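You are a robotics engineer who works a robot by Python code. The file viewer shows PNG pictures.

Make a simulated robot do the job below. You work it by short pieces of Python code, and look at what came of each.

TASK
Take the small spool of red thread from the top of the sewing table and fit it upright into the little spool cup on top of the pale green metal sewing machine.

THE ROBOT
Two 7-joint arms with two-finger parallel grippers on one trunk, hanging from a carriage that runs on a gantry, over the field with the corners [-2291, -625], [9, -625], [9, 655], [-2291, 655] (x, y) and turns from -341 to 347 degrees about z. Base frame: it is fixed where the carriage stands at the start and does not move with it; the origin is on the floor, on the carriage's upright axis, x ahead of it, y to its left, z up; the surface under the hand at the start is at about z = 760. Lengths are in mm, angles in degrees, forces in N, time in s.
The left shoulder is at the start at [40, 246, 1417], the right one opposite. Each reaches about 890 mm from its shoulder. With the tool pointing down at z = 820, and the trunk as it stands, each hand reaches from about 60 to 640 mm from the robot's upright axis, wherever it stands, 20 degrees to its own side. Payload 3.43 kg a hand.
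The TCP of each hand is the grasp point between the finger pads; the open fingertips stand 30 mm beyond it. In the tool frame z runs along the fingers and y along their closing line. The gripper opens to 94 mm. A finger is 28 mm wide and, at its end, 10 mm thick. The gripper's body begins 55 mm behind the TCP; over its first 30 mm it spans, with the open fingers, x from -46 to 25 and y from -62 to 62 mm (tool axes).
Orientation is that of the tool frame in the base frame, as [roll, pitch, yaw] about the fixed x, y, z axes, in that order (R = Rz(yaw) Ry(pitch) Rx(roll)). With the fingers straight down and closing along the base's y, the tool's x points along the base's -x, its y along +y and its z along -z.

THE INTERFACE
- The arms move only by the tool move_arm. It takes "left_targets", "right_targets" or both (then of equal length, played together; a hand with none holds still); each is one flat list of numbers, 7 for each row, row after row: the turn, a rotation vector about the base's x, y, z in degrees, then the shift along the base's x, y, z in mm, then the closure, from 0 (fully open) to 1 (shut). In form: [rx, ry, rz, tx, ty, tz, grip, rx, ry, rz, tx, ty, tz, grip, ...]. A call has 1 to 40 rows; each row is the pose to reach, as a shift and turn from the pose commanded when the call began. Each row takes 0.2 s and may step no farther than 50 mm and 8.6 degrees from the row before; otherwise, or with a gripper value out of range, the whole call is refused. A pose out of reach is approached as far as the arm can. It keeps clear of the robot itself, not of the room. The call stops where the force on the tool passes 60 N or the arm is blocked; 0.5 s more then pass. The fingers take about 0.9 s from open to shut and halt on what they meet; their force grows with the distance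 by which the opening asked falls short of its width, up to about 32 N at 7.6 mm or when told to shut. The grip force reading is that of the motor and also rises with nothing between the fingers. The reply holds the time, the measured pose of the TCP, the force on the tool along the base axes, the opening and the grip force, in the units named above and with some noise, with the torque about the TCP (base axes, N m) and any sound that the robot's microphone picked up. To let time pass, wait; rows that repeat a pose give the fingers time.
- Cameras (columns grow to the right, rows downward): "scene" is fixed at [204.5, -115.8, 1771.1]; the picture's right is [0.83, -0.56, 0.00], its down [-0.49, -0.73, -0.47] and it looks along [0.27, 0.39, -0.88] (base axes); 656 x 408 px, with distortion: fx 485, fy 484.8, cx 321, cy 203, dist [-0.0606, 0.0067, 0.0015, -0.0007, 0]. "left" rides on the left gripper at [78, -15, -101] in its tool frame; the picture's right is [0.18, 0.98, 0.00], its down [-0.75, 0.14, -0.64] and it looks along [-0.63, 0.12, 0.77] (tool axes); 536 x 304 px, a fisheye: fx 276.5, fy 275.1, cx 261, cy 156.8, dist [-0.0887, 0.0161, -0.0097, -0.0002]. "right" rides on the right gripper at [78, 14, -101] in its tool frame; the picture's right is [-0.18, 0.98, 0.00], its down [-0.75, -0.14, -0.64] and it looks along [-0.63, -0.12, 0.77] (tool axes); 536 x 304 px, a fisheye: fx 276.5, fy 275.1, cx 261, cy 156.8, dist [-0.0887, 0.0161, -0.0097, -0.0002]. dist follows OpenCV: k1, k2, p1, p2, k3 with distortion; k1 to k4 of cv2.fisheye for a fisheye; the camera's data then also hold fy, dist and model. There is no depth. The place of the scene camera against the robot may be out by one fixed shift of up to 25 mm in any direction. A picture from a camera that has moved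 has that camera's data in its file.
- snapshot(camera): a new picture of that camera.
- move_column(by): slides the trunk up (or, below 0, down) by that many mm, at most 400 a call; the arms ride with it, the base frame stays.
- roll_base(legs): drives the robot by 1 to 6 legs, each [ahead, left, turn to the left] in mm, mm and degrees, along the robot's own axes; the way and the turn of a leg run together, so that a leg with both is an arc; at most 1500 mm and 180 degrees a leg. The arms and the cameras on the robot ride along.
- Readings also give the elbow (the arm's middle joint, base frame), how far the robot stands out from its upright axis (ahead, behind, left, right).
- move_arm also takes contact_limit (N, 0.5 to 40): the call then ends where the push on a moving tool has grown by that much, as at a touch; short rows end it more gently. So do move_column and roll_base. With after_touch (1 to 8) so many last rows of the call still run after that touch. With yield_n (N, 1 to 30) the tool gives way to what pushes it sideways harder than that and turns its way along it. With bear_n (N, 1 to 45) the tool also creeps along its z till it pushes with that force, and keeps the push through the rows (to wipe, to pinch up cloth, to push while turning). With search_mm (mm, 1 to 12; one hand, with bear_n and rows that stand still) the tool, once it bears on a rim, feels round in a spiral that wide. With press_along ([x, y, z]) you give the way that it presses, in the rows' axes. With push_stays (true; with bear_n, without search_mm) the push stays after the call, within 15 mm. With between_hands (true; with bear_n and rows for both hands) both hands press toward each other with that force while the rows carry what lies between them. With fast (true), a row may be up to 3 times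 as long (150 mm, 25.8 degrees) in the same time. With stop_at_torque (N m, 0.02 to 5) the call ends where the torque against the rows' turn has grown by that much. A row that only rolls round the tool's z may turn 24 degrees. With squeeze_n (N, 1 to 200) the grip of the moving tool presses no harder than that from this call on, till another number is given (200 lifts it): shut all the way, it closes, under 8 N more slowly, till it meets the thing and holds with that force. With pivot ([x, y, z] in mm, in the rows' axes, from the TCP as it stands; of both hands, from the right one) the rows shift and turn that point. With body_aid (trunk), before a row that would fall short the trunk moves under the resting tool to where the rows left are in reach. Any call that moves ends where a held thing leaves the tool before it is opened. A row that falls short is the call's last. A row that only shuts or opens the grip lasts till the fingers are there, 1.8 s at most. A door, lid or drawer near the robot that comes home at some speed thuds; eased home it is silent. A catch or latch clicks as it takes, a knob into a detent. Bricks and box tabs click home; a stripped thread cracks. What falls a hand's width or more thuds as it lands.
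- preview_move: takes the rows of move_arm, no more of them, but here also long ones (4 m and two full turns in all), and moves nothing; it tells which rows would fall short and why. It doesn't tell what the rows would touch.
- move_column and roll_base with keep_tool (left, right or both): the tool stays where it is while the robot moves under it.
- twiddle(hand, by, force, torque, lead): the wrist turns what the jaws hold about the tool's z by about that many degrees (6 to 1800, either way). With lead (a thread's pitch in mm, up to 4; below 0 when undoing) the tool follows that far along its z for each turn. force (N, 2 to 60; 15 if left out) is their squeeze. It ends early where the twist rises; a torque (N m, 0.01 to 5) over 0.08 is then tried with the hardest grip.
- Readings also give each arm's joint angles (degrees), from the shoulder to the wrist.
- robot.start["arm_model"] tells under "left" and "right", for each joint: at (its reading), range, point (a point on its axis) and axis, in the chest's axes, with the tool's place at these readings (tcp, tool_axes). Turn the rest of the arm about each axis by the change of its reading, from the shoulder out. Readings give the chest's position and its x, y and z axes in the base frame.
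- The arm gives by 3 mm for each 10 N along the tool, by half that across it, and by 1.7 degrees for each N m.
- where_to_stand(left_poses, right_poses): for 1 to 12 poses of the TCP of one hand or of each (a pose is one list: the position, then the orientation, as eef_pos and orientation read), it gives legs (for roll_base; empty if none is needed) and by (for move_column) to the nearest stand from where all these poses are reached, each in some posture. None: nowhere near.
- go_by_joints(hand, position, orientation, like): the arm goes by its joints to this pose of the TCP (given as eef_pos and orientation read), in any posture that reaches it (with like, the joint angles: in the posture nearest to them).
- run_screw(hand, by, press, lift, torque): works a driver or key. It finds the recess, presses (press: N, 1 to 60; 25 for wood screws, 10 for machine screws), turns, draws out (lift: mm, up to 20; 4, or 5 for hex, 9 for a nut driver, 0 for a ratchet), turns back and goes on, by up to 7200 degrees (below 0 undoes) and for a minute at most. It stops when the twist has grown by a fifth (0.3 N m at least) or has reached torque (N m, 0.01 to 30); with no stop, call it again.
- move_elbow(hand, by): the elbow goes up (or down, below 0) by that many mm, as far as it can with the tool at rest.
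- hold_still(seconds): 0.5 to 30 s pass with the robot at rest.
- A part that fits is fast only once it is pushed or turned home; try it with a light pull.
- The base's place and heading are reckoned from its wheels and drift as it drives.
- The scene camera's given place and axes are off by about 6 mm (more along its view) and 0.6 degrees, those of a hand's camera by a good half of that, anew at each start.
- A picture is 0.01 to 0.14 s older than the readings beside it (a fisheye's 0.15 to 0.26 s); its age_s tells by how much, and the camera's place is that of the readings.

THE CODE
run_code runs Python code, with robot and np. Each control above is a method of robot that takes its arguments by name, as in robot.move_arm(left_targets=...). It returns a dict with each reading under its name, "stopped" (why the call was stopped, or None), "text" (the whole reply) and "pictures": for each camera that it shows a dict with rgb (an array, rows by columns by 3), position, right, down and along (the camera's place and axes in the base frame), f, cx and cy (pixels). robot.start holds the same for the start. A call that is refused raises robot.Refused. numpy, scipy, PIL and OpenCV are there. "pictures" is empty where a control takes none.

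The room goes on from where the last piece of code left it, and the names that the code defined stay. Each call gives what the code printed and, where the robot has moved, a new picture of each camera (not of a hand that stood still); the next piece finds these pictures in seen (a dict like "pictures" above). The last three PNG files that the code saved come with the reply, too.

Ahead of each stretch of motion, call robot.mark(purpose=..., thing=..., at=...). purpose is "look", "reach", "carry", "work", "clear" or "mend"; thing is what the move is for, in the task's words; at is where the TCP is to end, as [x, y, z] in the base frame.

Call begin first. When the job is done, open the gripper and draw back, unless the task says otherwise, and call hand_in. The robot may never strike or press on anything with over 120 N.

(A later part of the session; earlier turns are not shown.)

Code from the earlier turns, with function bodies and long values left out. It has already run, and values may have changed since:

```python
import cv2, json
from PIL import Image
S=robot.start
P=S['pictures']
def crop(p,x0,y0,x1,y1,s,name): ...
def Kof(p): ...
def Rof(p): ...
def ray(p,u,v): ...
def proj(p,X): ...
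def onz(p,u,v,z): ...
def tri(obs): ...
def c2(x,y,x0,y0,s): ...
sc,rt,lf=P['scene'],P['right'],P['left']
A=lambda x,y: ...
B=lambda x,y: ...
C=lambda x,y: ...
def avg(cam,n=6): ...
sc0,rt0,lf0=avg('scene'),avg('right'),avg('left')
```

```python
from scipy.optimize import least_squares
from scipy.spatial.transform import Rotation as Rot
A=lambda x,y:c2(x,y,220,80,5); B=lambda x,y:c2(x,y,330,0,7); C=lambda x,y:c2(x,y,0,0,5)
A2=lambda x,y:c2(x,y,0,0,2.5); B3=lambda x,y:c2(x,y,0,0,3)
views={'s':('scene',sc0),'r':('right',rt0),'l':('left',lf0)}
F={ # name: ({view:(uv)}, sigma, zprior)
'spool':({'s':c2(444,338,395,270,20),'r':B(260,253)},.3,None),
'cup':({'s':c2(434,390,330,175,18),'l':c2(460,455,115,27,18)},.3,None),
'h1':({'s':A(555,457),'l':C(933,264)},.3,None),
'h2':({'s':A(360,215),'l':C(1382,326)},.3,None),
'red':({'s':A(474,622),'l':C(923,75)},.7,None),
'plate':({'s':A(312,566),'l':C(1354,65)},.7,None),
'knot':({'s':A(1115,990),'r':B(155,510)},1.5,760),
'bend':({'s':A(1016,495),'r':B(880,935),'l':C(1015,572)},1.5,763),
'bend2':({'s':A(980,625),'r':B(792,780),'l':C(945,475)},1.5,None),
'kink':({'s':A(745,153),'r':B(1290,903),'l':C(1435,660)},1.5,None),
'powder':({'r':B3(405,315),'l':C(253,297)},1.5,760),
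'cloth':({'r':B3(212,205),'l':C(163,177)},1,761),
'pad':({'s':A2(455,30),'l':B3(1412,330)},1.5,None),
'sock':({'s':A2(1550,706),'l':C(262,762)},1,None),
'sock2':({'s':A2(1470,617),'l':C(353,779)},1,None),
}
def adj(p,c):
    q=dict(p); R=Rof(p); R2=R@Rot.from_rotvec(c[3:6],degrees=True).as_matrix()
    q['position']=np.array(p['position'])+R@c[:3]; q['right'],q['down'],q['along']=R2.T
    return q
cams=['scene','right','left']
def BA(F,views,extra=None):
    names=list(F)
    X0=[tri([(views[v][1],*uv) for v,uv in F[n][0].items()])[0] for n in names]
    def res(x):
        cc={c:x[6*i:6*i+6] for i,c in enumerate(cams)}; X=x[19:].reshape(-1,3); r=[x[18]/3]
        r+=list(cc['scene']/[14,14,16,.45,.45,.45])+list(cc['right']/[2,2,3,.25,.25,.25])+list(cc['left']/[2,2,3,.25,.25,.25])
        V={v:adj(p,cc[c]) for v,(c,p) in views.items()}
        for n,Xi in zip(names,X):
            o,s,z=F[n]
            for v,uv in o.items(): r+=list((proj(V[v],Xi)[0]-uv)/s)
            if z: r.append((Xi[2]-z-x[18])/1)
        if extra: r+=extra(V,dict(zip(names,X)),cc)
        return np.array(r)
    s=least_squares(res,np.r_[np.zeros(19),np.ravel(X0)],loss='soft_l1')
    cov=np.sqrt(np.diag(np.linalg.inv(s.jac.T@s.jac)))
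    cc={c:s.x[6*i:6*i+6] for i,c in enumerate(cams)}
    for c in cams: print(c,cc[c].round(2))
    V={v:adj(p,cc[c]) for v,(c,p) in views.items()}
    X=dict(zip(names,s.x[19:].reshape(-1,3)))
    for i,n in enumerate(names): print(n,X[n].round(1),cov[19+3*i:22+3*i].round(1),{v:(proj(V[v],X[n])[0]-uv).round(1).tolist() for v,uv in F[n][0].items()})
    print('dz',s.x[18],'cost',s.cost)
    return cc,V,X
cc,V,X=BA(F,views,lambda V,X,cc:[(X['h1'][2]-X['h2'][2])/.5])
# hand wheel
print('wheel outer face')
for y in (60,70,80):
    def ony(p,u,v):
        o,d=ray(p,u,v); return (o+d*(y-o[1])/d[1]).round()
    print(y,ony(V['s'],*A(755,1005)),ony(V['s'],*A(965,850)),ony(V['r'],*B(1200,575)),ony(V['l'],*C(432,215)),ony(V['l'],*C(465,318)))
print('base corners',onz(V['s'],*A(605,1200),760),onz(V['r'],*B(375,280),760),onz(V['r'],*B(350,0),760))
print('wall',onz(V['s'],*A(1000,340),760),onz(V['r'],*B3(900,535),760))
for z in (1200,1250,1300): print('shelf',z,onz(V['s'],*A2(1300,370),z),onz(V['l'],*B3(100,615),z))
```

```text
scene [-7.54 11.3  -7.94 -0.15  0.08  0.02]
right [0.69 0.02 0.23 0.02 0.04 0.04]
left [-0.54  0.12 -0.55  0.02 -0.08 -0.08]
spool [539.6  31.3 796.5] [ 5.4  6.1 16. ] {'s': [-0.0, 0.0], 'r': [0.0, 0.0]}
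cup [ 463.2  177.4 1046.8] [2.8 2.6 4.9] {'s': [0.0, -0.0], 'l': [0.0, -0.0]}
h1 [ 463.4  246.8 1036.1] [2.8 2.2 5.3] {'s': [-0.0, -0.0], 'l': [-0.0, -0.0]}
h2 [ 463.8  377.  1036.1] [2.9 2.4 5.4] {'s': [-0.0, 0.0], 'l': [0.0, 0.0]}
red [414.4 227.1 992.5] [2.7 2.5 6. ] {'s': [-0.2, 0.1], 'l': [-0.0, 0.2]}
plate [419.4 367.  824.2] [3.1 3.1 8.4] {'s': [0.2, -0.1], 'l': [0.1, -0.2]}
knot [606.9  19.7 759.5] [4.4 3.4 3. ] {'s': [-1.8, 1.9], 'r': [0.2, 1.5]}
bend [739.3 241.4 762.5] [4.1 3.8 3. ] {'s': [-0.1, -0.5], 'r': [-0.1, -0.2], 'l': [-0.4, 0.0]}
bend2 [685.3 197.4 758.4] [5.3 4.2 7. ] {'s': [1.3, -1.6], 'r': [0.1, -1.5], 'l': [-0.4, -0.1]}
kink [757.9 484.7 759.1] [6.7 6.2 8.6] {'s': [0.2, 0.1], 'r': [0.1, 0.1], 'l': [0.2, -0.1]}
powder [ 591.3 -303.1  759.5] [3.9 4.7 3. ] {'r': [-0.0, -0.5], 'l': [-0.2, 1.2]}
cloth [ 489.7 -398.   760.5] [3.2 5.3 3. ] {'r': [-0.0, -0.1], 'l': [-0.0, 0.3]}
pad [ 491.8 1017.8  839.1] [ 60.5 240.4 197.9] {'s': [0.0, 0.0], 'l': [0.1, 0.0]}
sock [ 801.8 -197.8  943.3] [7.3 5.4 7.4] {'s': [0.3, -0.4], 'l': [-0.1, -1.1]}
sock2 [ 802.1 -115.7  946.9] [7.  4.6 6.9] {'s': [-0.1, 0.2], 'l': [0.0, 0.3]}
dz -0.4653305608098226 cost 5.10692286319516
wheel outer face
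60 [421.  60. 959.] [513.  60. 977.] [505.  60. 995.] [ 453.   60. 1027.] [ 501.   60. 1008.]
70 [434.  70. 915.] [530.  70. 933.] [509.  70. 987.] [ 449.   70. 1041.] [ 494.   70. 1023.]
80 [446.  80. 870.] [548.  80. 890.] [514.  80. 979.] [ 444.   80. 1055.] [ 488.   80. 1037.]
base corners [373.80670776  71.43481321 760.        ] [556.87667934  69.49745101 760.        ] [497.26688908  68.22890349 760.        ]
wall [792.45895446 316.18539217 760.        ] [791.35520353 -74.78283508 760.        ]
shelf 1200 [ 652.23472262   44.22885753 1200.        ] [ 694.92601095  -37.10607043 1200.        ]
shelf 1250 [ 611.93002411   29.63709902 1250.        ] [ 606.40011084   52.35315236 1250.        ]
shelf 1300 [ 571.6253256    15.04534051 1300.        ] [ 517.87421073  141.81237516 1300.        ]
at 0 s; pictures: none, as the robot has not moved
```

```python
R0=Rot.from_euler('xyz',[180,0,180],degrees=True)
Rg=Rot.from_euler('x',20,degrees=True)*Rot.from_euler('z',90,degrees=True)*R0
print(Rg.as_matrix().round(2),Rg.as_euler('xyz',degrees=True))
cmd={'p':np.array([525.6,-94.7,999.6]),'R':R0,'g':0.}
def row(p,R,g): return list((R*cmd['R'].inv()).as_rotvec(degrees=True))+list(np.array(p)-cmd['p'])+[float(g)]
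zt=Rg.as_matrix()[:,2]
grasp=np.array([539,30,793])-22*zt; pre=grasp-70*zt
print(grasp,pre)
rows=row(pre,Rg,.35)+row(grasp,Rg,.35)+row(pre,Rg,.35)+row([490,-10,1080],Rg,.35)+row([463,170,1125],Rg,.35)+row([463,170,1085],Rg,.35)
print(robot.preview_move(right_targets=rows)['text'])
print('radio',tri([(V['r'],*B3(395,33)),(V['l'],*C(280,100))]), onz(V['s'],*A2(1035,885),830),onz(V['s'],*A2(1035,885),880))
```

```text
[[-0.   -1.   -0.  ]
 [-0.94  0.    0.34]
 [-0.34  0.   -0.94]] [180.  20. -90.]
[539.          22.47555685 813.67323766] [539.          -1.46585319 879.45172111]
right hand would fall short: row 1, 2, 3, 4, 5, 6 (row 1: the arm would meet the robot's body; short by 100.0 mm and 60.0 degrees; another posture of the arm reaches the last pose; with body_aid the robot looks for a place from which the rows are in reach)
radio (array([ 448.4, -242.4,  783.6]), [1.1, 1.1]) [438.13254735 -74.00872947 830.        ] [425.0017523  -76.60262571 880.        ]
at 0 s; pictures: scene
```

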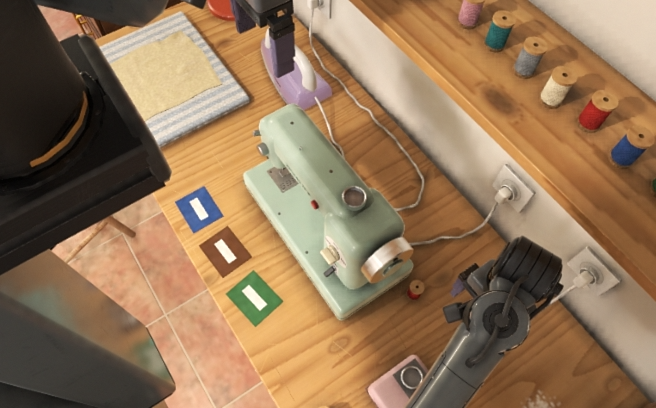

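```python
AM=S['arm_model']['right']
def fk(q,chest=np.array([0,0,1416.2])):
    R=np.eye(3);t=np.zeros(3);pts=[]
    for i in range(7):
        p=np.array(AM['point'][i]);a=np.array(AM['axis'][i]);pts.append(R@p+t+chest)
        Ri=Rot.from_rotvec(a*np.radians(q[i]-AM['at'][i])).as_matrix()
        t=t+R@(p-Ri@p);R=R@Ri
    return R@AM['tcp']+t+chest,R@np.array(AM['tool_axes']).T,np.array(pts)
lo,hi=np.array(AM['range']).T
def ik(p,R,q0,j2=None,chest=np.array([0,0,1416.2])):
    def r(q):
        a,b,_=fk(q,chest); return np.r_[a-p,3*Rot.from_matrix(b@R.as_matrix().T).as_rotvec(degrees=True),.01*(q-q0),0 if j2 is None else .5*(q[1]-j2)]
    s=least_squares(r,np.clip(q0,lo+.1,hi-.1),bounds=(lo,hi)); return s.x,np.linalg.norm(s.fun[:6])
q0=np.array(AM['at'])
for nm,p in (('pre',pre),('grasp',grasp),('up',[463,170,1125]),('cup',[463,170,1085])):
    for j2 in (-15,-5,5,15,30):
        q,e=ik(p,Rg,q0,j2); print(nm,q.round(),round(e,1),fk(q)[2][3].round())
eu=list(Rg.as_euler('xyz',degrees=True))
print(robot.where_to_stand(right_poses=[list(p)+eu for p in (pre,grasp,[463,170,1125],[463,170,1085])])['text'])
```

```text
pre [ 25. -15.   0.  56. -30. -77. -55.] 0.0 [ 205. -159. 1132.]
pre [ 34.  -5. -16.  46. -57. -61. -19.] 0.0 [ 253. -208. 1153.]
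pre [ 50.   5. -61.  42. -63. -23.  15.] 0.0 [ 310. -246. 1209.]
pre [ 61.   7. -92.  48. -54.  -1.  36.] 0.9 [ 337. -257. 1251.]
pre [ 61.   8. -93.  49. -53.  -1.  37.] 2.4 [ 337. -261. 1251.]
grasp [ 32. -15.  -3.  33. -19. -61. -63.] 0.0 [ 240. -157. 1156.]
grasp [ 42. -10. -23.  19. -39. -45. -34.] 0.6 [ 284. -177. 1189.]
grasp [ 42.  -9. -25.  20. -41. -44. -31.] 1.7 [ 284. -179. 1189.]
grasp [ 42.  -9. -28.  20. -42. -42. -28.] 2.9 [ 284. -181. 1189.]
grasp [ 43.  -8. -32.  21. -45. -39. -23.] 4.9 [ 285. -185. 1188.]
up [  36.  -23.  -48.   76.   71. -115. -103.] 6.2 [ 235.  -92. 1183.]
up [  36.  -23.  -48.   76.   71. -115. -103.] 6.2 [ 235.  -92. 1183.]
up [  36.  -23.  -48.   76.   71. -115. -103.] 6.2 [ 235.  -92. 1183.]
up [  36.  -23.  -48.   76.   71. -115. -103.] 6.2 [ 235.  -92. 1183.]
up [  36.  -23.  -48.   76.   71. -115. -103.] 6.2 [ 235.  -92. 1183.]
cup [  36.  -23.  -50.   70.   84. -115. -115.] 13.3 [ 235.  -92. 1184.]
cup [  36.  -23.  -50.   70.   84. -115. -115.] 13.3 [ 235.  -92. 1184.]
cup [  36.  -23.  -50.   70.   84. -115. -115.] 13.3 [ 235.  -92. 1184.]
cup [  36.  -23.  -50.   70.   84. -115. -115.] 13.3 [ 235.  -92. 1184.]
cup [  36.  -23.  -50.   70.   84. -115. -115.] 13.3 [ 235.  -92. 1184.]
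legs: [[0.0, 75.0, 0.0]]
by: -200.0
at 0 s; pictures: scene
```

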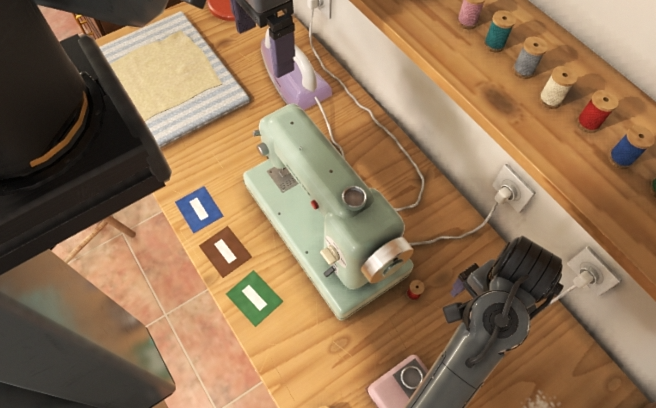

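```python
def Rt(yaw,tilt): return Rot.from_euler('z',yaw,degrees=True)*Rot.from_euler('y',-tilt,degrees=True)*R0
print((Rt(90,20)*Rg.inv()).magnitude())
def ik3(p,R,q0,j3,chest):
    def r(q):
        a,b,_=fk(q,chest); return np.r_[a-p,3*Rot.from_matrix(b@R.as_matrix().T).as_rotvec(degrees=True),.002*(q-q0),2*(q[2]-j3)]
    s=least_squares(r,np.clip(q0,lo+.1,hi-.1),bounds=(lo,hi)); return s.x,np.linalg.norm(s.fun[:6])
for dy in (0,150,220):
  ch=np.array([0,dy,1416.2])
  for nm,p,R in (('grasp',grasp,Rt(90,20)),('cup90',[463,170,1115],Rt(90,20)),('cup60',[463,170,1115],Rt(60,20)),('cup30',[463,170,1115],Rt(30,20))):
    q=q0.copy()
    for j3 in (0,-15,-30,-45,-60):
        q,e=ik3(np.array(p),R,q,j3,ch)
        if e<1: print(dy,nm,q.round(),round(e,1),fk(q,ch)[2][3].round())
```

```text
8.441528768080327e-17
0 grasp [ 31. -17.  -0.  34. -12. -63. -70.] 0.0 [ 234. -149. 1154.]
0 grasp [ 38. -11. -15.  25. -34. -52. -42.] 0.0 [ 268. -175. 1174.]
0 grasp [ 49. -12. -30.   7. -41. -36. -30.] 0.3 [ 304. -162. 1219.]
0 cup30 [  26.  -19.  -45.   89.   -1. -101.   19.] 0.0 [ 197. -117. 1143.]
0 cup30 [  35.  -18.  -60.   83.   56. -103.  -21.] 0.0 [ 232. -118. 1166.]
150 grasp [ 29.   0.   0.  41. -47. -62. -46.] 0.0 [ 234.  -98. 1136.]
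150 grasp [ 34.   5. -15.  35. -56. -49. -31.] 0.0 [ 256. -120. 1155.]
150 grasp [ 39.   8. -30.  32. -59. -37. -20.] 0.0 [ 273. -130. 1171.]
150 grasp [ 43.  10. -45.  32. -60. -25. -10.] 0.0 [ 287. -136. 1185.]
150 grasp [ 47.  12. -60.  32. -59. -14.  -1.] 0.0 [ 297. -140. 1197.]
150 cup60 [  10.  -23.  -15.  108.  -16. -110.  -28.] 0.0 [ 124.   43. 1117.]
150 cup60 [  16.  -11.  -30.  108.   23. -111.  -49.] 0.0 [ 155.  -16. 1106.]
150 cup30 [  11.  -22.  -15.  108.  -43. -110.   26.] 0.0 [ 127.   39. 1116.]
150 cup30 [  14.  -10.  -30.  110.   -5. -107.    6.] 0.0 [ 146.  -25. 1101.]
150 cup30 [  22.   -0.  -45.  109.   33. -109.  -15.] 0.0 [ 189.  -72. 1111.]
150 cup30 [  34.    5.  -60.  105.   66. -114.  -31.] 0.0 [ 245. -101. 1145.]
220 grasp [ 32.   7.   0.  37. -56. -58. -43.] 0.0 [ 243.  -70. 1147.]
220 grasp [ 36.  12. -15.  33. -60. -45. -32.] 0.0 [ 260.  -86. 1164.]
220 grasp [ 40.  14. -30.  31. -62. -33. -22.] 0.0 [ 274.  -95. 1179.]
220 grasp [ 44.  16. -45.  31. -62. -21. -14.] 0.0 [ 284. -100. 1191.]
220 grasp [ 47.  18. -60.  32. -61. -10.  -5.] 0.0 [ 292. -106. 1202.]
220 cup60 [  10.  -14.  -15.  114.    7. -114.  -49.] 0.0 [ 128.   66. 1101.]
220 cup30 [   8.  -14.  -15.  117.  -18. -109.    1.] 0.0 [ 116.   62. 1096.]
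220 cup30 [  13.   -1.  -30.  117.   18. -109.  -16.] 0.0 [ 145.   -7. 1093.]
220 cup30 [  23.    9.  -45.  115.   51. -113.  -30.] 0.0 [ 194.  -58. 1115.]
at 0 s; pictures: none, as the robot has not moved
```

```python
for dy,yawg,tilt,yawc in ((150,80,25,35),(180,80,25,30),(180,80,30,35),(200,80,25,25),(180,85,30,45)):
    sh=np.array([0,-dy,0]); Rg=Rt(yawg,tilt); Rc=Rt(yawc,tilt)
    zt=Rg.as_matrix()[:,2]; grasp=np.array([539,30,793])-22*zt; pre=grasp-70*zt
    zc=Rc.as_matrix()[:,2]; seat=np.array([463,177,1031+33])-22*zc
    W=[(cmd['p'],R0),(pre,Rg),(grasp,Rg),(grasp+[-10,-25,150],Rg),([480,0,1120],Rt(55,tilt)),(seat+[0,0,45],Rc),(seat,Rc),(seat-90*zc,Rc)]
    rows=sum([row(np.array(p)+sh,R,.35) for p,R in W],[])
    print(dy,yawg,tilt,yawc,robot.preview_move(right_targets=rows)['text'])
    q=q0.copy();ch=np.array([0,dy,1416.2])
    for p,R in W:
        q,e=ik3(np.array(p),R,q,-35,ch); print('   ',q.round(),round(e,1),fk(q,ch)[2][3].round())
```

```text
150 80 25 35 right hand would fall short: row 1, 2, 3 (row 1: the arm would meet the robot's body; short by 60.0 mm and 0.0 degrees; another posture of the arm reaches the last pose; with body_aid the robot looks for a place from which the rows are in reach)
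    [  27.   15.  -32.   83.   69. -115.  -43.] 8.1 [ 214. -166. 1133.]
    [  27.   -6.  -14.   63.   84. -105. -150.] 66.4 [ 218.  -53. 1129.]
    [ 36.  13. -35.  40. -57. -28.  -6.] 0.0 [ 257. -154. 1160.]
    [ 37.  27. -35.  74. -80. -29.  26.] 0.0 [ 248. -232. 1184.]
    [ 43.  43. -39. 113. -84. -24.  82.] 14.0 [ 236. -312. 1241.]
    [ 40.  18. -45. 111. -84. -52. 107.] 42.6 [ 267. -177. 1176.]
    [ 29.  10. -38. 107. -84. -65.  96.] 30.8 [ 226. -138. 1134.]
    [ 48.  28. -50. 122. -84. -39. 120.] 49.9 [ 285. -233. 1224.]
180 80 25 30 right hand would fall short: row 1, 2, 3 (row 1: the arm would meet the robot's body; short by 89.0 mm and 0.0 degrees; another posture of the arm reaches the last pose; with body_aid the robot looks for a place from which the rows are in reach)
    [  27.   17.  -31.   83.   72. -115.  -47.] 11.2 [ 213. -149. 1135.]
    [  27.   -3.  -13.   63.   84. -108. -152.] 65.9 [ 221.  -40. 1129.]
    [ 36.  16. -35.  40. -59. -26.  -7.] 0.0 [ 256. -140. 1164.]
    [ 37.  30. -35.  74. -80. -26.  25.] 0.0 [ 243. -220. 1190.]
    [ 43.  47. -38. 113. -84. -21.  80.] 10.5 [ 225. -299. 1251.]
    [ 40.  23. -45. 115. -84. -51. 113.] 43.3 [ 263. -176. 1184.]
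    [ 30.  16. -39. 110. -84. -63. 102.] 32.0 [ 226. -141. 1141.]
    [ 48.  32. -49. 126. -84. -38. 124.] 50.9 [ 275. -227. 1230.]
180 80 30 35 right hand would fall short: row 1, 2, 3 (row 1: the arm would meet the robot's body; short by 89.0 mm and 0.0 degrees; another posture of the arm reaches the last pose; with body_aid the robot looks for a place from which the rows are in reach)
    [  27.   17.  -31.   83.   72. -115.  -47.] 11.2 [ 213. -149. 1135.]
    [  27.   -3.  -10.   62.   84. -111. -156.] 72.0 [ 221.  -44. 1129.]
    [ 37.  16. -35.  37. -59. -19.  -9.] 0.0 [ 257. -143. 1166.]
    [ 36.  32. -35.  74. -77. -20.  22.] 0.0 [ 235. -230. 1190.]
    [ 40.  46. -35. 113. -84. -21.  79.] 0.0 [ 220. -297. 1242.]
    [ 36.  22. -41. 117. -84. -53. 105.] 30.7 [ 249. -172. 1170.]
    [ 28.  16. -37. 112. -84. -62.  97.] 17.8 [ 219. -142. 1137.]
    [ 42.  32. -45. 129. -84. -42. 117.] 39.0 [ 255. -229. 1209.]
200 80 25 25 right hand would fall short: row 1, 2, 3, 4, 5, 6, 7, 8 (row 1: the arm would meet the robot's body; short by 110.0 mm and 0.0 degrees; another posture of the arm reaches the last pose; with body_aid the robot looks for a place from which the rows are in reach)
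    [  27.   18.  -30.   82.   74. -115.  -51.] 13.1 [ 212. -137. 1137.]
    [  27.   -1.  -13.   62.   84. -109. -154.] 66.0 [ 223.  -31. 1130.]
    [ 36.  17. -35.  39. -60. -24.  -8.] 0.0 [ 256. -129. 1167.]
    [ 37.  32. -35.  74. -80. -24.  23.] 0.0 [ 240. -211. 1195.]
    [ 42.  49. -37. 113. -84. -19.  79.] 8.1 [ 218. -289. 1257.]
    [ 40.  26. -45. 117. -84. -51. 118.] 44.9 [ 258. -173. 1188.]
    [ 30.  19. -39. 113. -84. -63. 108.] 33.5 [ 222. -138. 1144.]
    [ 47.  35. -49. 128. -84. -39. 129.] 53.1 [ 268. -221. 1234.]
180 85 30 45 right hand would fall short: row 1, 2, 3, 4, 5, 6, 7, 8 (row 1: the arm would meet the robot's body; short by 89.0 mm and 0.0 degrees; another posture of the arm reaches the last pose; with body_aid the robot looks for a place from which the rows are in reach)
    [  27.   17.  -31.   83.   72. -115.  -47.] 11.2 [ 213. -149. 1135.]
    [  29.   -3.  -10.   59.   84. -112. -162.] 71.2 [ 229.  -46. 1134.]
    [ 40.  14. -35.  28. -61. -18. -17.] 0.0 [ 275. -129. 1179.]
    [ 38.  30. -35.  70. -80. -19.  17.] 0.0 [ 245. -222. 1194.]
    [ 40.  46. -35. 113. -84. -21.  79.] 0.0 [ 220. -297. 1242.]
    [ 39.  23. -42. 115. -84. -46.  98.] 24.7 [ 258. -181. 1181.]
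    [ 31.  19. -38. 111. -84. -54.  90.] 14.2 [ 230. -156. 1149.]
    [ 43.  34. -44. 127. -84. -36. 107.] 30.0 [ 258. -237. 1218.]
at 0 s; pictures: scene
```

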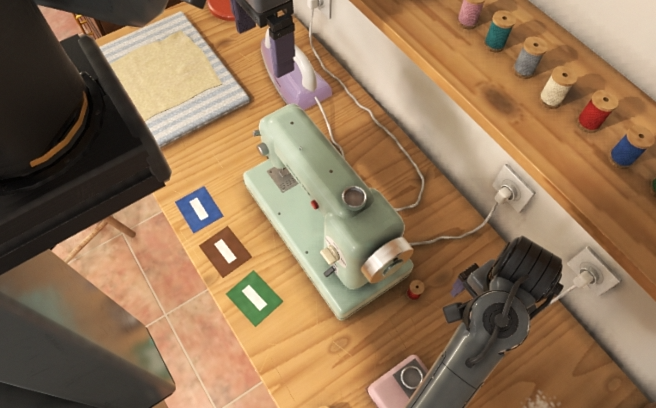

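```python
r=robot.preview_move(right_targets=row(cmd['p']+[0,0,-20],R0,0)); print({k:v for k,v in r.items() if k!='pictures'})
def ikb(p,R,j3,ch,qi=None):
    l=lo.copy(); l[5]=-89
    qi=np.array([35,10,j3,70,-40,-45,0.]) if qi is None else qi
    def r(q):
        a,b,_=fk(q,ch); return np.r_[a-p,3*Rot.from_matrix(b@R.as_matrix().T).as_rotvec(degrees=True),2*(q[2]-j3)]
    s=least_squares(r,np.clip(qi,l+.1,hi-.1),bounds=(l,hi),max_nfev=60); return s.x,np.linalg.norm(s.fun)
for dy in (0,100,200):
  ch=np.array([0,dy,1416.2])
  for tilt in (30,40):
    for yaw in (45,80):
      Rc=Rt(yaw,tilt); p=np.array([463,177,1064+40])-22*Rc.as_matrix()[:,2]
      for j3 in (-15,-30,-45,-60,-75,-90):
        q,e=ikb(p,Rc,j3,ch)
        if e<1: print(dy,tilt,yaw,q.round(),fk(q,ch)[2][3].round())
```

```text
{'stopped': None, 'text': 'every row is in reach', 'every row is in reach': ''}
0 30 45 [ 68.  -1. -75.  88. -77. -41. 119.] [ 356. -208. 1296.]
0 30 45 [ 81.  -0. -90.  91. -67. -30. 128.] [ 374. -213. 1362.]
0 30 80 [ 60.  -1. -60.  81. -80. -30.  72.] [ 340. -216. 1259.]
0 30 80 [ 70.   3. -75.  84. -70. -18.  79.] [ 363. -236. 1309.]
0 30 80 [ 81.   5. -90.  86. -58.  -8.  87.] [ 376. -243. 1365.]
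0 40 45 [ 32.  -5. -45.  97. -66. -72.  75.] [ 238. -192. 1145.]
0 40 45 [ 48.   1. -60.  97. -68. -60.  96.] [ 301. -227. 1199.]
0 40 45 [ 62.   5. -75.  97. -64. -50. 110.] [ 343. -245. 1262.]
0 40 45 [ 76.   5. -90.  99. -56. -41. 122.] [ 370. -247. 1333.]
0 40 80 [ 45.  -0. -45.  86. -78. -38.  58.] [ 294. -221. 1192.]
0 40 80 [ 55.   6. -60.  88. -68. -27.  66.] [ 326. -257. 1233.]
0 40 80 [ 66.  10. -75.  91. -58. -18.  74.] [ 352. -278. 1284.]
0 40 80 [ 77.  12. -90.  93. -47. -10.  82.] [ 370. -284. 1341.]
100 30 45 [ 68.  15. -75. 105. -77. -37. 121.] [ 353. -207. 1298.]
100 30 45 [ 81.  17. -90. 107. -66. -29. 127.] [ 369. -213. 1363.]
100 30 80 [ 59.  16. -60.  96. -81. -23.  74.] [ 334. -212. 1259.]
100 30 80 [ 70.  20. -75.  98. -70. -14.  79.] [ 352. -233. 1311.]
100 30 80 [ 81.  21. -90. 100. -58.  -7.  85.] [ 363. -240. 1367.]
100 40 45 [ 37.  11. -45. 110. -81. -60.  95.] [ 260. -186. 1160.]
100 40 45 [ 49.  18. -60. 111. -72. -52. 103.] [ 300. -225. 1212.]
100 40 45 [ 62.  22. -75. 112. -63. -45. 111.] [ 332. -245. 1271.]
100 40 45 [ 76.  23. -90. 113. -54. -39. 118.] [ 354. -248. 1335.]
100 40 80 [ 45.  16. -45.  99. -80. -27.  62.] [ 289. -217. 1196.]
100 40 80 [ 55.  23. -60. 101. -69. -19.  68.] [ 313. -252. 1242.]
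100 40 80 [ 66.  27. -75. 103. -58. -12.  73.] [ 331. -271. 1293.]
100 40 80 [ 77.  28. -90. 105. -47.  -7.  79.] [ 346. -277. 1346.]
200 30 45 [ 56.  29. -60. 115. -84. -37. 113.] [ 305. -188. 1257.]
200 30 45 [ 68.  33. -75. 117. -73. -31. 116.] [ 321. -206. 1312.]
200 30 45 [ 81.  34. -90. 118. -63. -27. 120.] [ 334. -211. 1367.]
200 30 80 [ 59.  32. -60. 106. -79. -14.  71.] [ 306. -204. 1275.]
200 30 80 [ 70.  36. -75. 108. -68.  -8.  75.] [ 317. -221. 1324.]
200 30 80 [ 81.  37. -90. 109. -58.  -3.  79.] [ 325. -227. 1373.]
200 40 45 [ 38.  30. -45. 121. -76. -46.  96.] [ 245. -198. 1191.]
200 40 45 [ 50.  37. -60. 122. -66. -41. 101.] [ 269. -228. 1243.]
200 40 45 [ 62.  40. -75. 122. -57. -38. 105.] [ 289. -243. 1294.]
200 40 45 [ 75.  41. -90. 123. -49. -35. 109.] [ 306. -246. 1344.]
200 40 80 [ 45.  33. -45. 108. -77. -15.  61.] [ 265. -212. 1221.]
200 40 80 [ 55.  39. -60. 109. -66.  -9.  65.] [ 278. -239. 1268.]
200 40 80 [ 66.  43. -75. 111. -56.  -5.  69.] [ 289. -253. 1312.]
200 40 80 [ 77.  44. -90. 112. -46.  -1.  73.] [ 300. -258. 1356.]
at 0 s; pictures: scene
```

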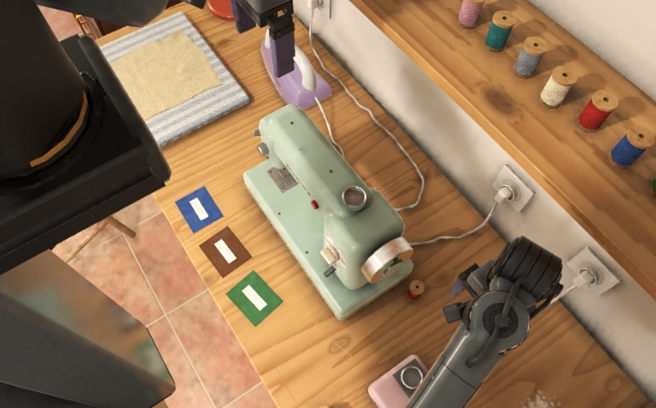

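```python
def ss(t): t=np.clip(t,0,1); return t*t*(3-2*t)
def approach(yawg,tilt,pre,n=18,g=.35):
    out=[]
    for i in range(1,n+1):
        t=i/n
        yaw=yawg*ss(t); tl=tilt*ss(t/.6)
        p=cmd['p']+(pre-cmd['p'])*ss(t)
        out.append((p,Rt(yaw,tl),g*ss(t/.7)))
    return out
for yawg,tilt,yawc in ((80,30,80),(75,30,75),(70,35,70),(80,25,80),(80,35,80)):
    Rg=Rt(yawg,tilt); Rc=Rt(yawc,tilt)
    zt=Rg.as_matrix()[:,2]; grasp=np.array([539,30,793])-22*zt; pre=grasp-70*zt
    zc=Rc.as_matrix()[:,2]; seat=np.array([463,177,1031+33])-22*zc
    W=approach(yawg,tilt,pre)+[(grasp,Rg,.35),(grasp+[-10,-25,150],Rg,.6),([480,0,1120],Rg,.6),(seat+[0,0,45],Rc,.6),(seat,Rc,.6),(seat-90*zc,Rc,.3)]
    rows=sum([row(*w) for w in W],[])
    print(yawg,tilt,yawc,robot.preview_move(right_targets=rows)['text'])
    for j3 in (-30,-60,-75):
        q,e=ikb(grasp,Rg,j3,np.array([0,0,1416.2])); print('   ',q.round(),round(e,1))
```

```text
80 30 80 every row is in reach
    [ 38.  -4. -30.  28. -46. -31. -15.] 0.0
    [ 45.  -1. -60.  27. -47. -10.   9.] 0.0
    [ 48.   1. -75.  30. -44.  -1.  21.] 0.0
75 30 75 every row is in reach
    [ 34.  -2. -30.  35. -44. -33. -10.] 0.0
    [ 42.   2. -60.  35. -44. -14.  15.] 0.0
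    [ 47.   4. -75.  37. -41.  -5.  27.] 0.0
70 35 70 every row is in reach
    [ 30.  -0. -30.  41. -42. -29.  -7.] 0.0
    [ 39.   6. -60.  42. -39. -12.  19.] 0.0
    [ 44.   8. -75.  44. -35.  -5.  32.] 0.0
80 25 80 every row is in reach
    [ 38.  -5. -30.  29. -44. -38. -15.] 0.0
    [ 46.  -3. -60.  25. -48. -16.   9.] 0.0
    [ 50.  -2. -75.  26. -47.  -6.  21.] 0.0
80 35 80 every row is in reach
    [ 38.  -3. -30.  25. -47. -24. -16.] 0.0
    [ 44.   1. -60.  27. -46.  -4.   7.] 0.0
    [ 47.   3. -75.  31. -42.   4.  20.] 0.0
at 0 s; pictures: scene
```

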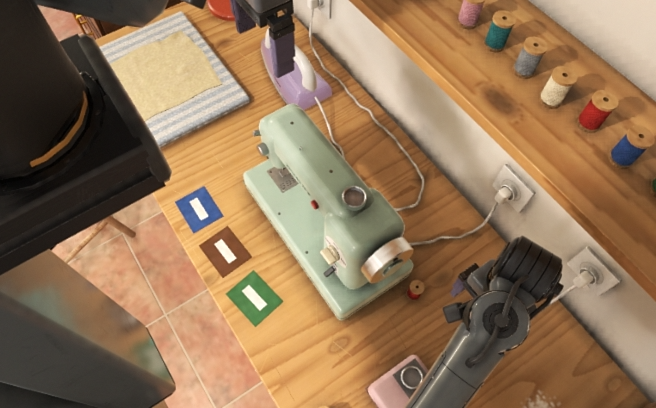

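```python
YAW,TILT=75,25
Rg=Rt(YAW,TILT); zt=Rg.as_matrix()[:,2]; grasp=np.array([539,30,793])-22*zt; pre=grasp-70*zt
seat=np.array([463,177,1064])-22*zt
def go(W,**k):
    r=robot.move_arm(right_targets=[float(v) for w in W for v in row(*w)],**k)
    if r['stopped'] is None: cmd['p'],cmd['R'],cmd['g']=np.array(W[-1][0],float),W[-1][1],W[-1][2]
    else: cmd['p']=np.array(r['right_eef_pos'],float)
    print('\n'.join(l for l in r['text'].split('\n') if not l.startswith('left')));print('cmd',cmd['p'].round(1))
    return r
W=approach(YAW,TILT,pre,n=16,g=.33)
pv=robot.preview_move(right_targets=sum([row(*w) for w in W+[(grasp,Rg,.35),(grasp+[-10,-25,150],Rg,.6),([480,0,1120],Rg,.6),(seat+[0,0,45],Rg,.6),(seat,Rg,.6),(seat-90*zt,Rg,.3)]],[]))['text']
print(pv)
if pv.startswith('every'):
    robot.mark(purpose='reach',thing='small spool of red thread',at=[float(v) for v in grasp])
    r=go(W)
```

```text
every row is in reach
t: 3.6
right_eef_pos: [529.9, -7.0, 874.9]
right_orientation: [-179.8, 24.9, -105.1]
right_force: [-0.2, 0.0, -0.4]
right_torque: [0.01, 0.0, 0.0]
right_finger_gap: 63.3
right_finger_force: 0.0
right_joint angles: [20.4, -9.3, -4.2, 61.5, -44.1, -67.0, -25.1]
right_elbow: [188.1, -189.0, 1117.8]
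right joints allow a turn about the tool's z of: [10.0, -260.0]
trunk travel left (down, up): [-570.0, 211.0]
robot x, y, heading: [0.3, -0.2, 0.1]
stands out: [578.0, 94.0, 575.0, 312.0]
chest position: [-0.8, 0.1, 1416.2]
chest axes: [[1.0, 0.0, 0.0], [0.0, 1.0, 0.0], [0.0, 0.0, 1.0]]
cmd [528.9  -7.6 876.4]
at 4 s; pictures: scene, right
```

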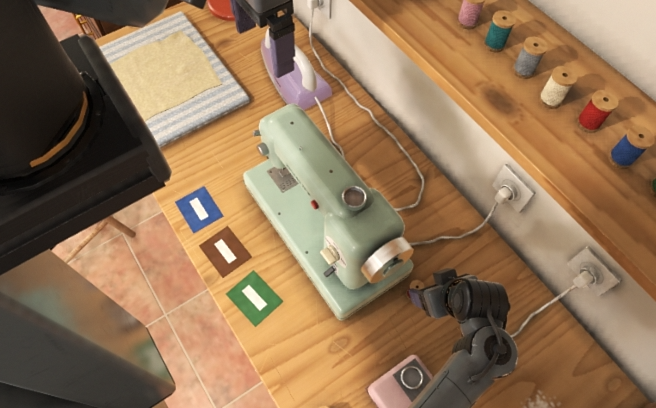

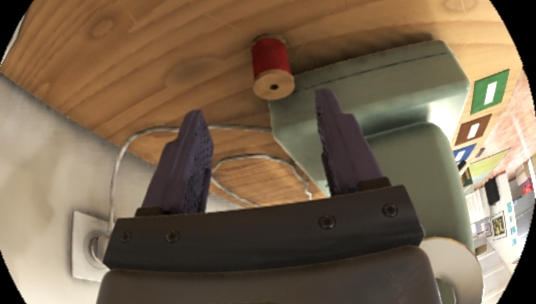

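```python
def avg(cam,n=6):
    rs=[robot.snapshot(camera=cam) for _ in range(n)]
    ps=[x['pictures'][cam] for x in rs]
    p=dict(ps[-1]); p['rgb']=np.mean([q['rgb'].astype(float) for q in ps[1:]],0)
    for k in ('position','right','down','along'): p[k]=np.mean([q[k] for q in ps],0)
    print(cam,[q['position'].tolist() for q in ps[:3]],rs[-1].get('right_eef_pos'))
    return p
rt1=avg('right'); sc1=avg('scene')
crop(rt1,230,20,320,110,11,'a.png')
crop(rt1,0,0,536,304,3,'b.png')
crop(sc1,220,200,520,408,5,'c.png')
```

```text
right [[485.9, -112.2, 936.2], [485.9, -112.2, 936.2], [485.9, -112.2, 936.2]] None
scene [[204.5, -115.8, 1771.1], [204.5, -115.8, 1771.1], [204.5, -115.8, 1771.1]] None
at 4 s; pictures: a.png, b.png, c.png
```

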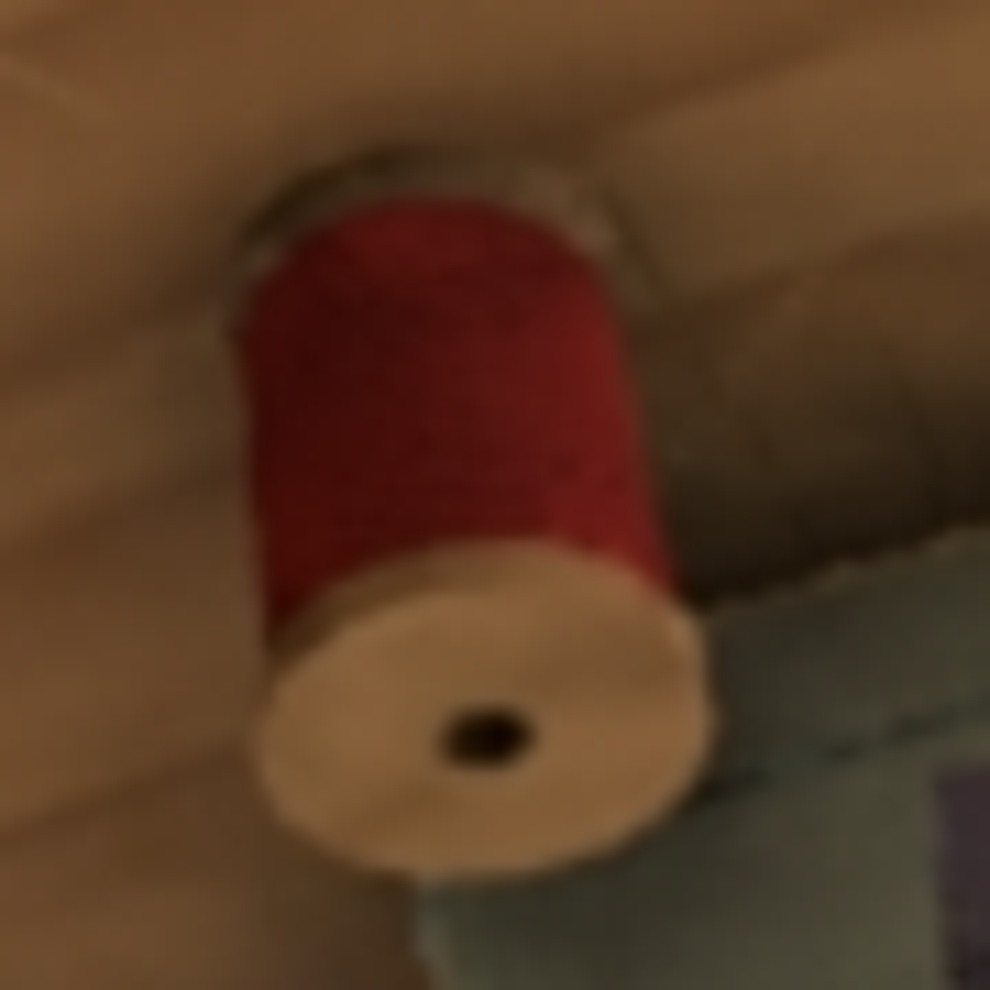

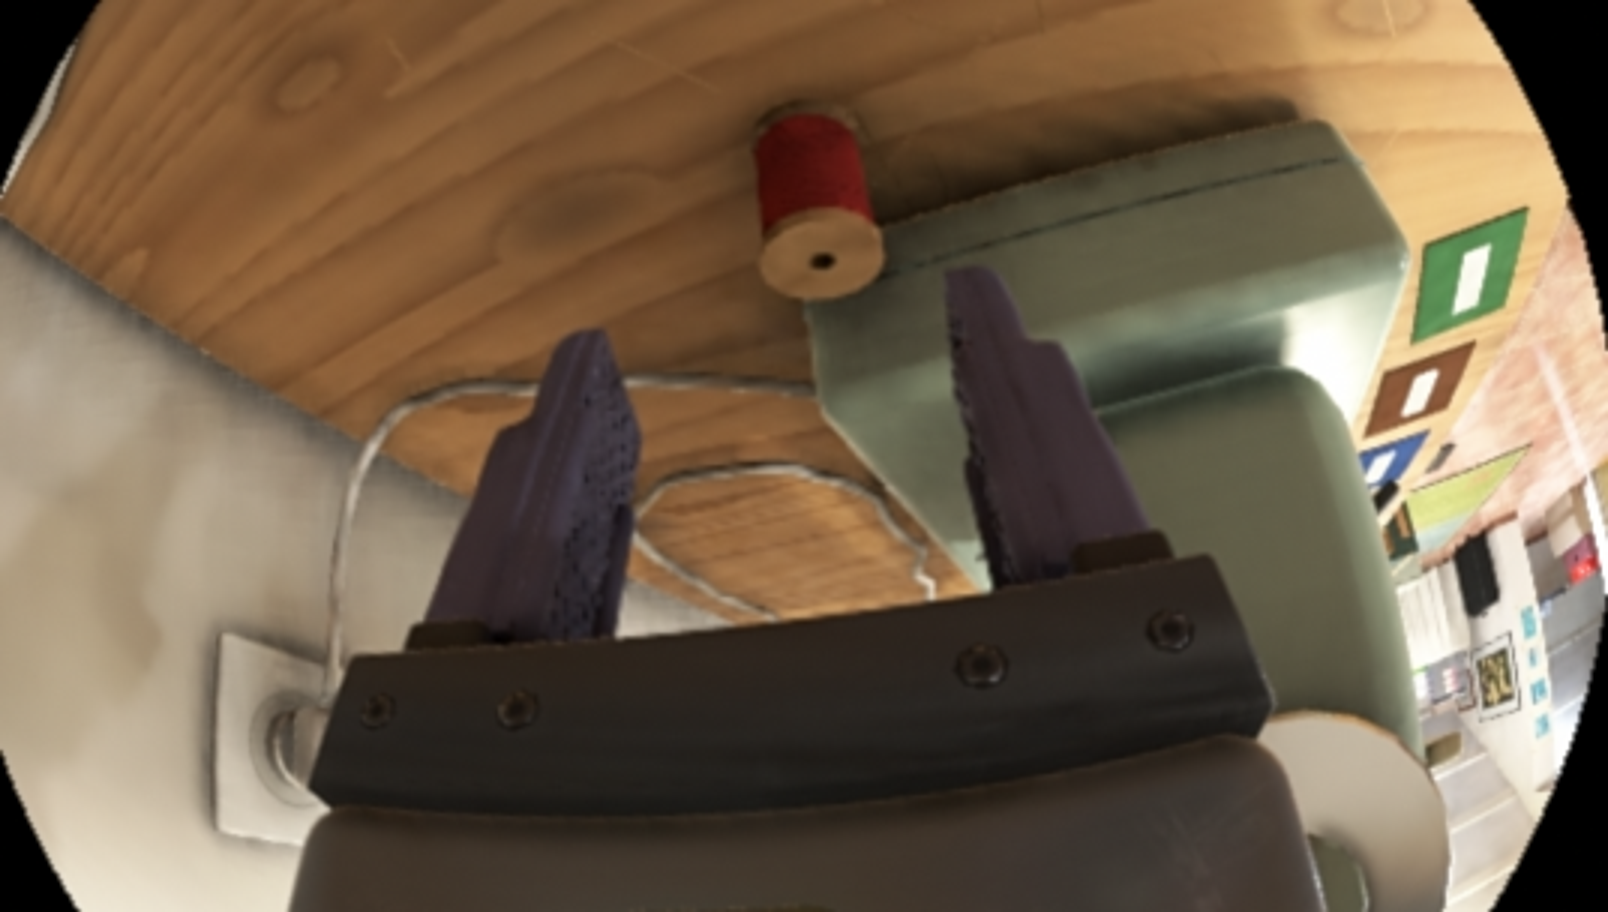

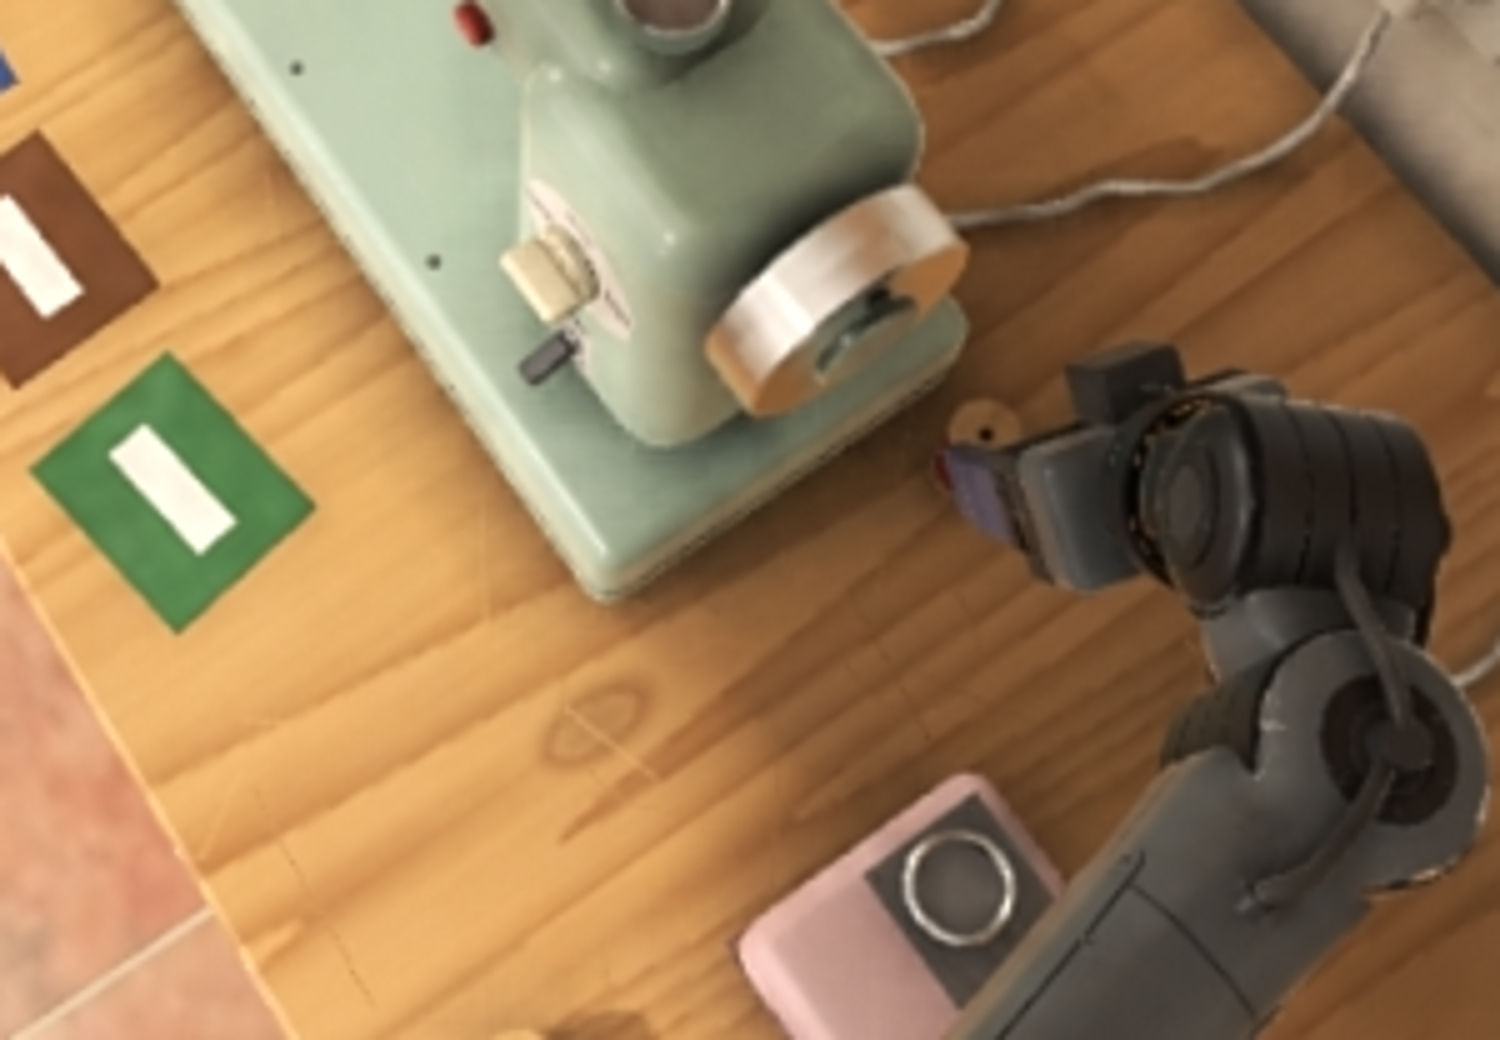

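```python
views['r1']=('right',rt1)
F['spool'][0]['r1']=c2(487,738,230,20,11)
F['knot'][0]['r1']=B3(570,212)
F['knot2']=({'r':B3(870,302),'r1':B3(310,82)},1,760)
F['g1']=({'s':A(177,1236),'r1':B3(1530,206)},.7,761)
F['g2']=({'s':A(317,1106),'r1':B3(1422,244)},.7,761)
F['g3']=({'s':A(168,950),'r1':B3(1411,343)},.7,761)
F['g4']=({'s':A(29,1070),'r1':B3(1511,312)},.7,761)
F['sock3']=({'s':A2(1300,531),'r1':B3(221,632)},1,None)
F['sock4']=({'s':A2(1336,484),'r1':B3(219,833)},1,None)
F.pop('pad')
ex=lambda V,X,cc:[(X['h1'][2]-X['h2'][2])/.5]
cc,V,X=BA(F,views,ex)
from PIL import ImageDraw
def circ(c,r,n=36,R=np.eye(3)):
    a=np.linspace(0,2*np.pi,n,endpoint=False); return np.array(c)+(np.c_[r*np.cos(a),r*np.sin(a),0*a])@R.T
def over(p,box,s,name,sets,gain=1):
    x0,y0,x1,y1=box
    im=Image.fromarray(np.clip(np.asarray(p['rgb'])*gain,0,255).astype(np.uint8)).crop(box).resize(((x1-x0)*s,(y1-y0)*s),Image.BICUBIC); d=ImageDraw.Draw(im)
    for Xs,col in sets:
        for u,v in proj(p,Xs):
            x,y=(u-x0+.5)*s,(v-y0+.5)*s; d.ellipse((x-2,y-2,x+2,y+2),fill=col)
    im.save(name)
sp=X['spool']
over(V['r1'],(230,20,320,110),11,'a.png',[(circ(sp,15.5),'cyan'),(circ([sp[0],sp[1],760],15.5),'yellow')],1.6)
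def tips(p,R,gap): return np.array([np.array(p)+R.apply([x,s*gap/2,z]) for s in(-1,1) for x in (-14,0,14) for z in (30,20,10,0)])
over(V['r1'],(130,60,400,230),5,'b.png',[(tips(r['right_eef_pos'],Rg,63.3),'cyan')],1.8)
for p in (rt0,rt1):
    Rc=np.array([[-0.18,0.98,0],[-0.75,-0.14,-0.64],[-0.63,-0.12,0.77]]).T
    RR=Rot.from_matrix(Rof(p)@Rc.T); print(p['position']-RR.apply([78,14,-101]),RR.as_euler('xyz',degrees=True))
```

```text
scene [-6.77 13.02 -9.16 -0.21 -0.13  0.03]
right [-0.13 -1.26 -8.02  0.1  -0.1   0.06]
left [-0.43 -1.24 -2.92  0.23 -0.15 -0.08]
spool [530.8  28.7 808.6] [0.6 1.3 2.3] {'s': [-0.1, 0.1], 'r': [0.0, -0.0], 'r1': [-0.0, 0.0]}
cup [ 459.5  176.2 1047.2] [2.2 1.8 4.3] {'s': [0.0, -0.0], 'l': [0.0, -0.0]}
h1 [ 459.7  245.6 1036.3] [2.3 1.9 4.6] {'s': [0.0, -0.0], 'l': [0.0, -0.0]}
h2 [ 460.1  375.9 1036.3] [2.4 2.4 4.7] {'s': [0.0, -0.0], 'l': [0.0, -0.0]}
red [410.4 225.9 992.9] [2.3 2.  5. ] {'s': [-0.2, 0.1], 'l': [-0.0, 0.2]}
plate [414.7 365.6 825.5] [2.6 3.2 7. ] {'s': [0.3, -0.1], 'l': [0.1, -0.3]}
knot [605.   19.8 760.4] [2.  1.8 2.4] {'s': [-0.9, 0.8], 'r': [-0.1, 3.4], 'r1': [0.4, -0.1]}
bend [734.3 241.1 763.5] [3.2 3.5 2.4] {'s': [-0.0, -0.8], 'r': [-1.0, -0.8], 'l': [0.0, 0.3]}
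bend2 [678.2 196.4 763.3] [4.8 4.1 6.8] {'s': [1.0, -2.0], 'r': [-0.0, -1.8], 'l': [-0.5, 0.0]}
kink [749.8 481.  764.8] [6.1 6.3 8. ] {'s': [0.2, -0.1], 'r': [0.1, -0.2], 'l': [-0.0, 0.0]}
powder [ 586.  -306.3  760.4] [3.1 3.6 2.4] {'r': [0.1, -0.5], 'l': [-0.5, 1.1]}
cloth [ 483.1 -402.5  761.4] [2.3 3.9 2.4] {'r': [0.1, -0.0], 'l': [-0.4, -0.0]}
sock [ 796.1 -197.8  944.9] [5.7 2.9 7.1] {'s': [0.3, -0.4], 'l': [-0.1, -1.0]}
sock2 [ 796.6 -116.   948.2] [5.4 2.5 6.6] {'s': [-0.1, 0.2], 'l': [0.0, 0.4]}
knot2 [632.4 -72.7 760.6] [1.9 1.5 2.4] {'r': [0.7, 0.2], 'r1': [-0.2, -0.5]}
g1 [212.4 158.  761.4] [2.5 2.2 2.3] {'s': [0.0, 0.1], 'r1': [-0.0, 0.1]}
g2 [291.6 172.5 760.6] [2.2 2.4 2.4] {'s': [0.5, -0.0], 'r1': [0.5, 0.4]}
g3 [273.7 269.3 761.1] [2.2 2.7 2.3] {'s': [0.1, 0.1], 'r1': [0.1, 0.3]}
g4 [195.2 255.9 762.9] [2.9 3.1 3. ] {'s': [-0.4, -0.0], 'r1': [-1.5, -1.1]}
sock3 [794.2  22.8 868.6] [3.7 2.4 3.2] {'s': [-0.2, -0.1], 'r1': [-0.2, 0.0]}
sock4 [791.6  23.  952.6] [3.3 2.3 2.9] {'s': [-0.5, -0.2], 'r1': [-0.4, 0.1]}
dz 0.4337258065212734 cost 14.319607856003568
[ 526.98996534  -93.99667556 1001.3380773 ] [179.966081     0.18058915 179.88550953]
[529.40114298  -6.56974966 877.62610845] [-179.90717445   24.98902917 -105.26096109]
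at 4 s; pictures: a.png, b.png
```

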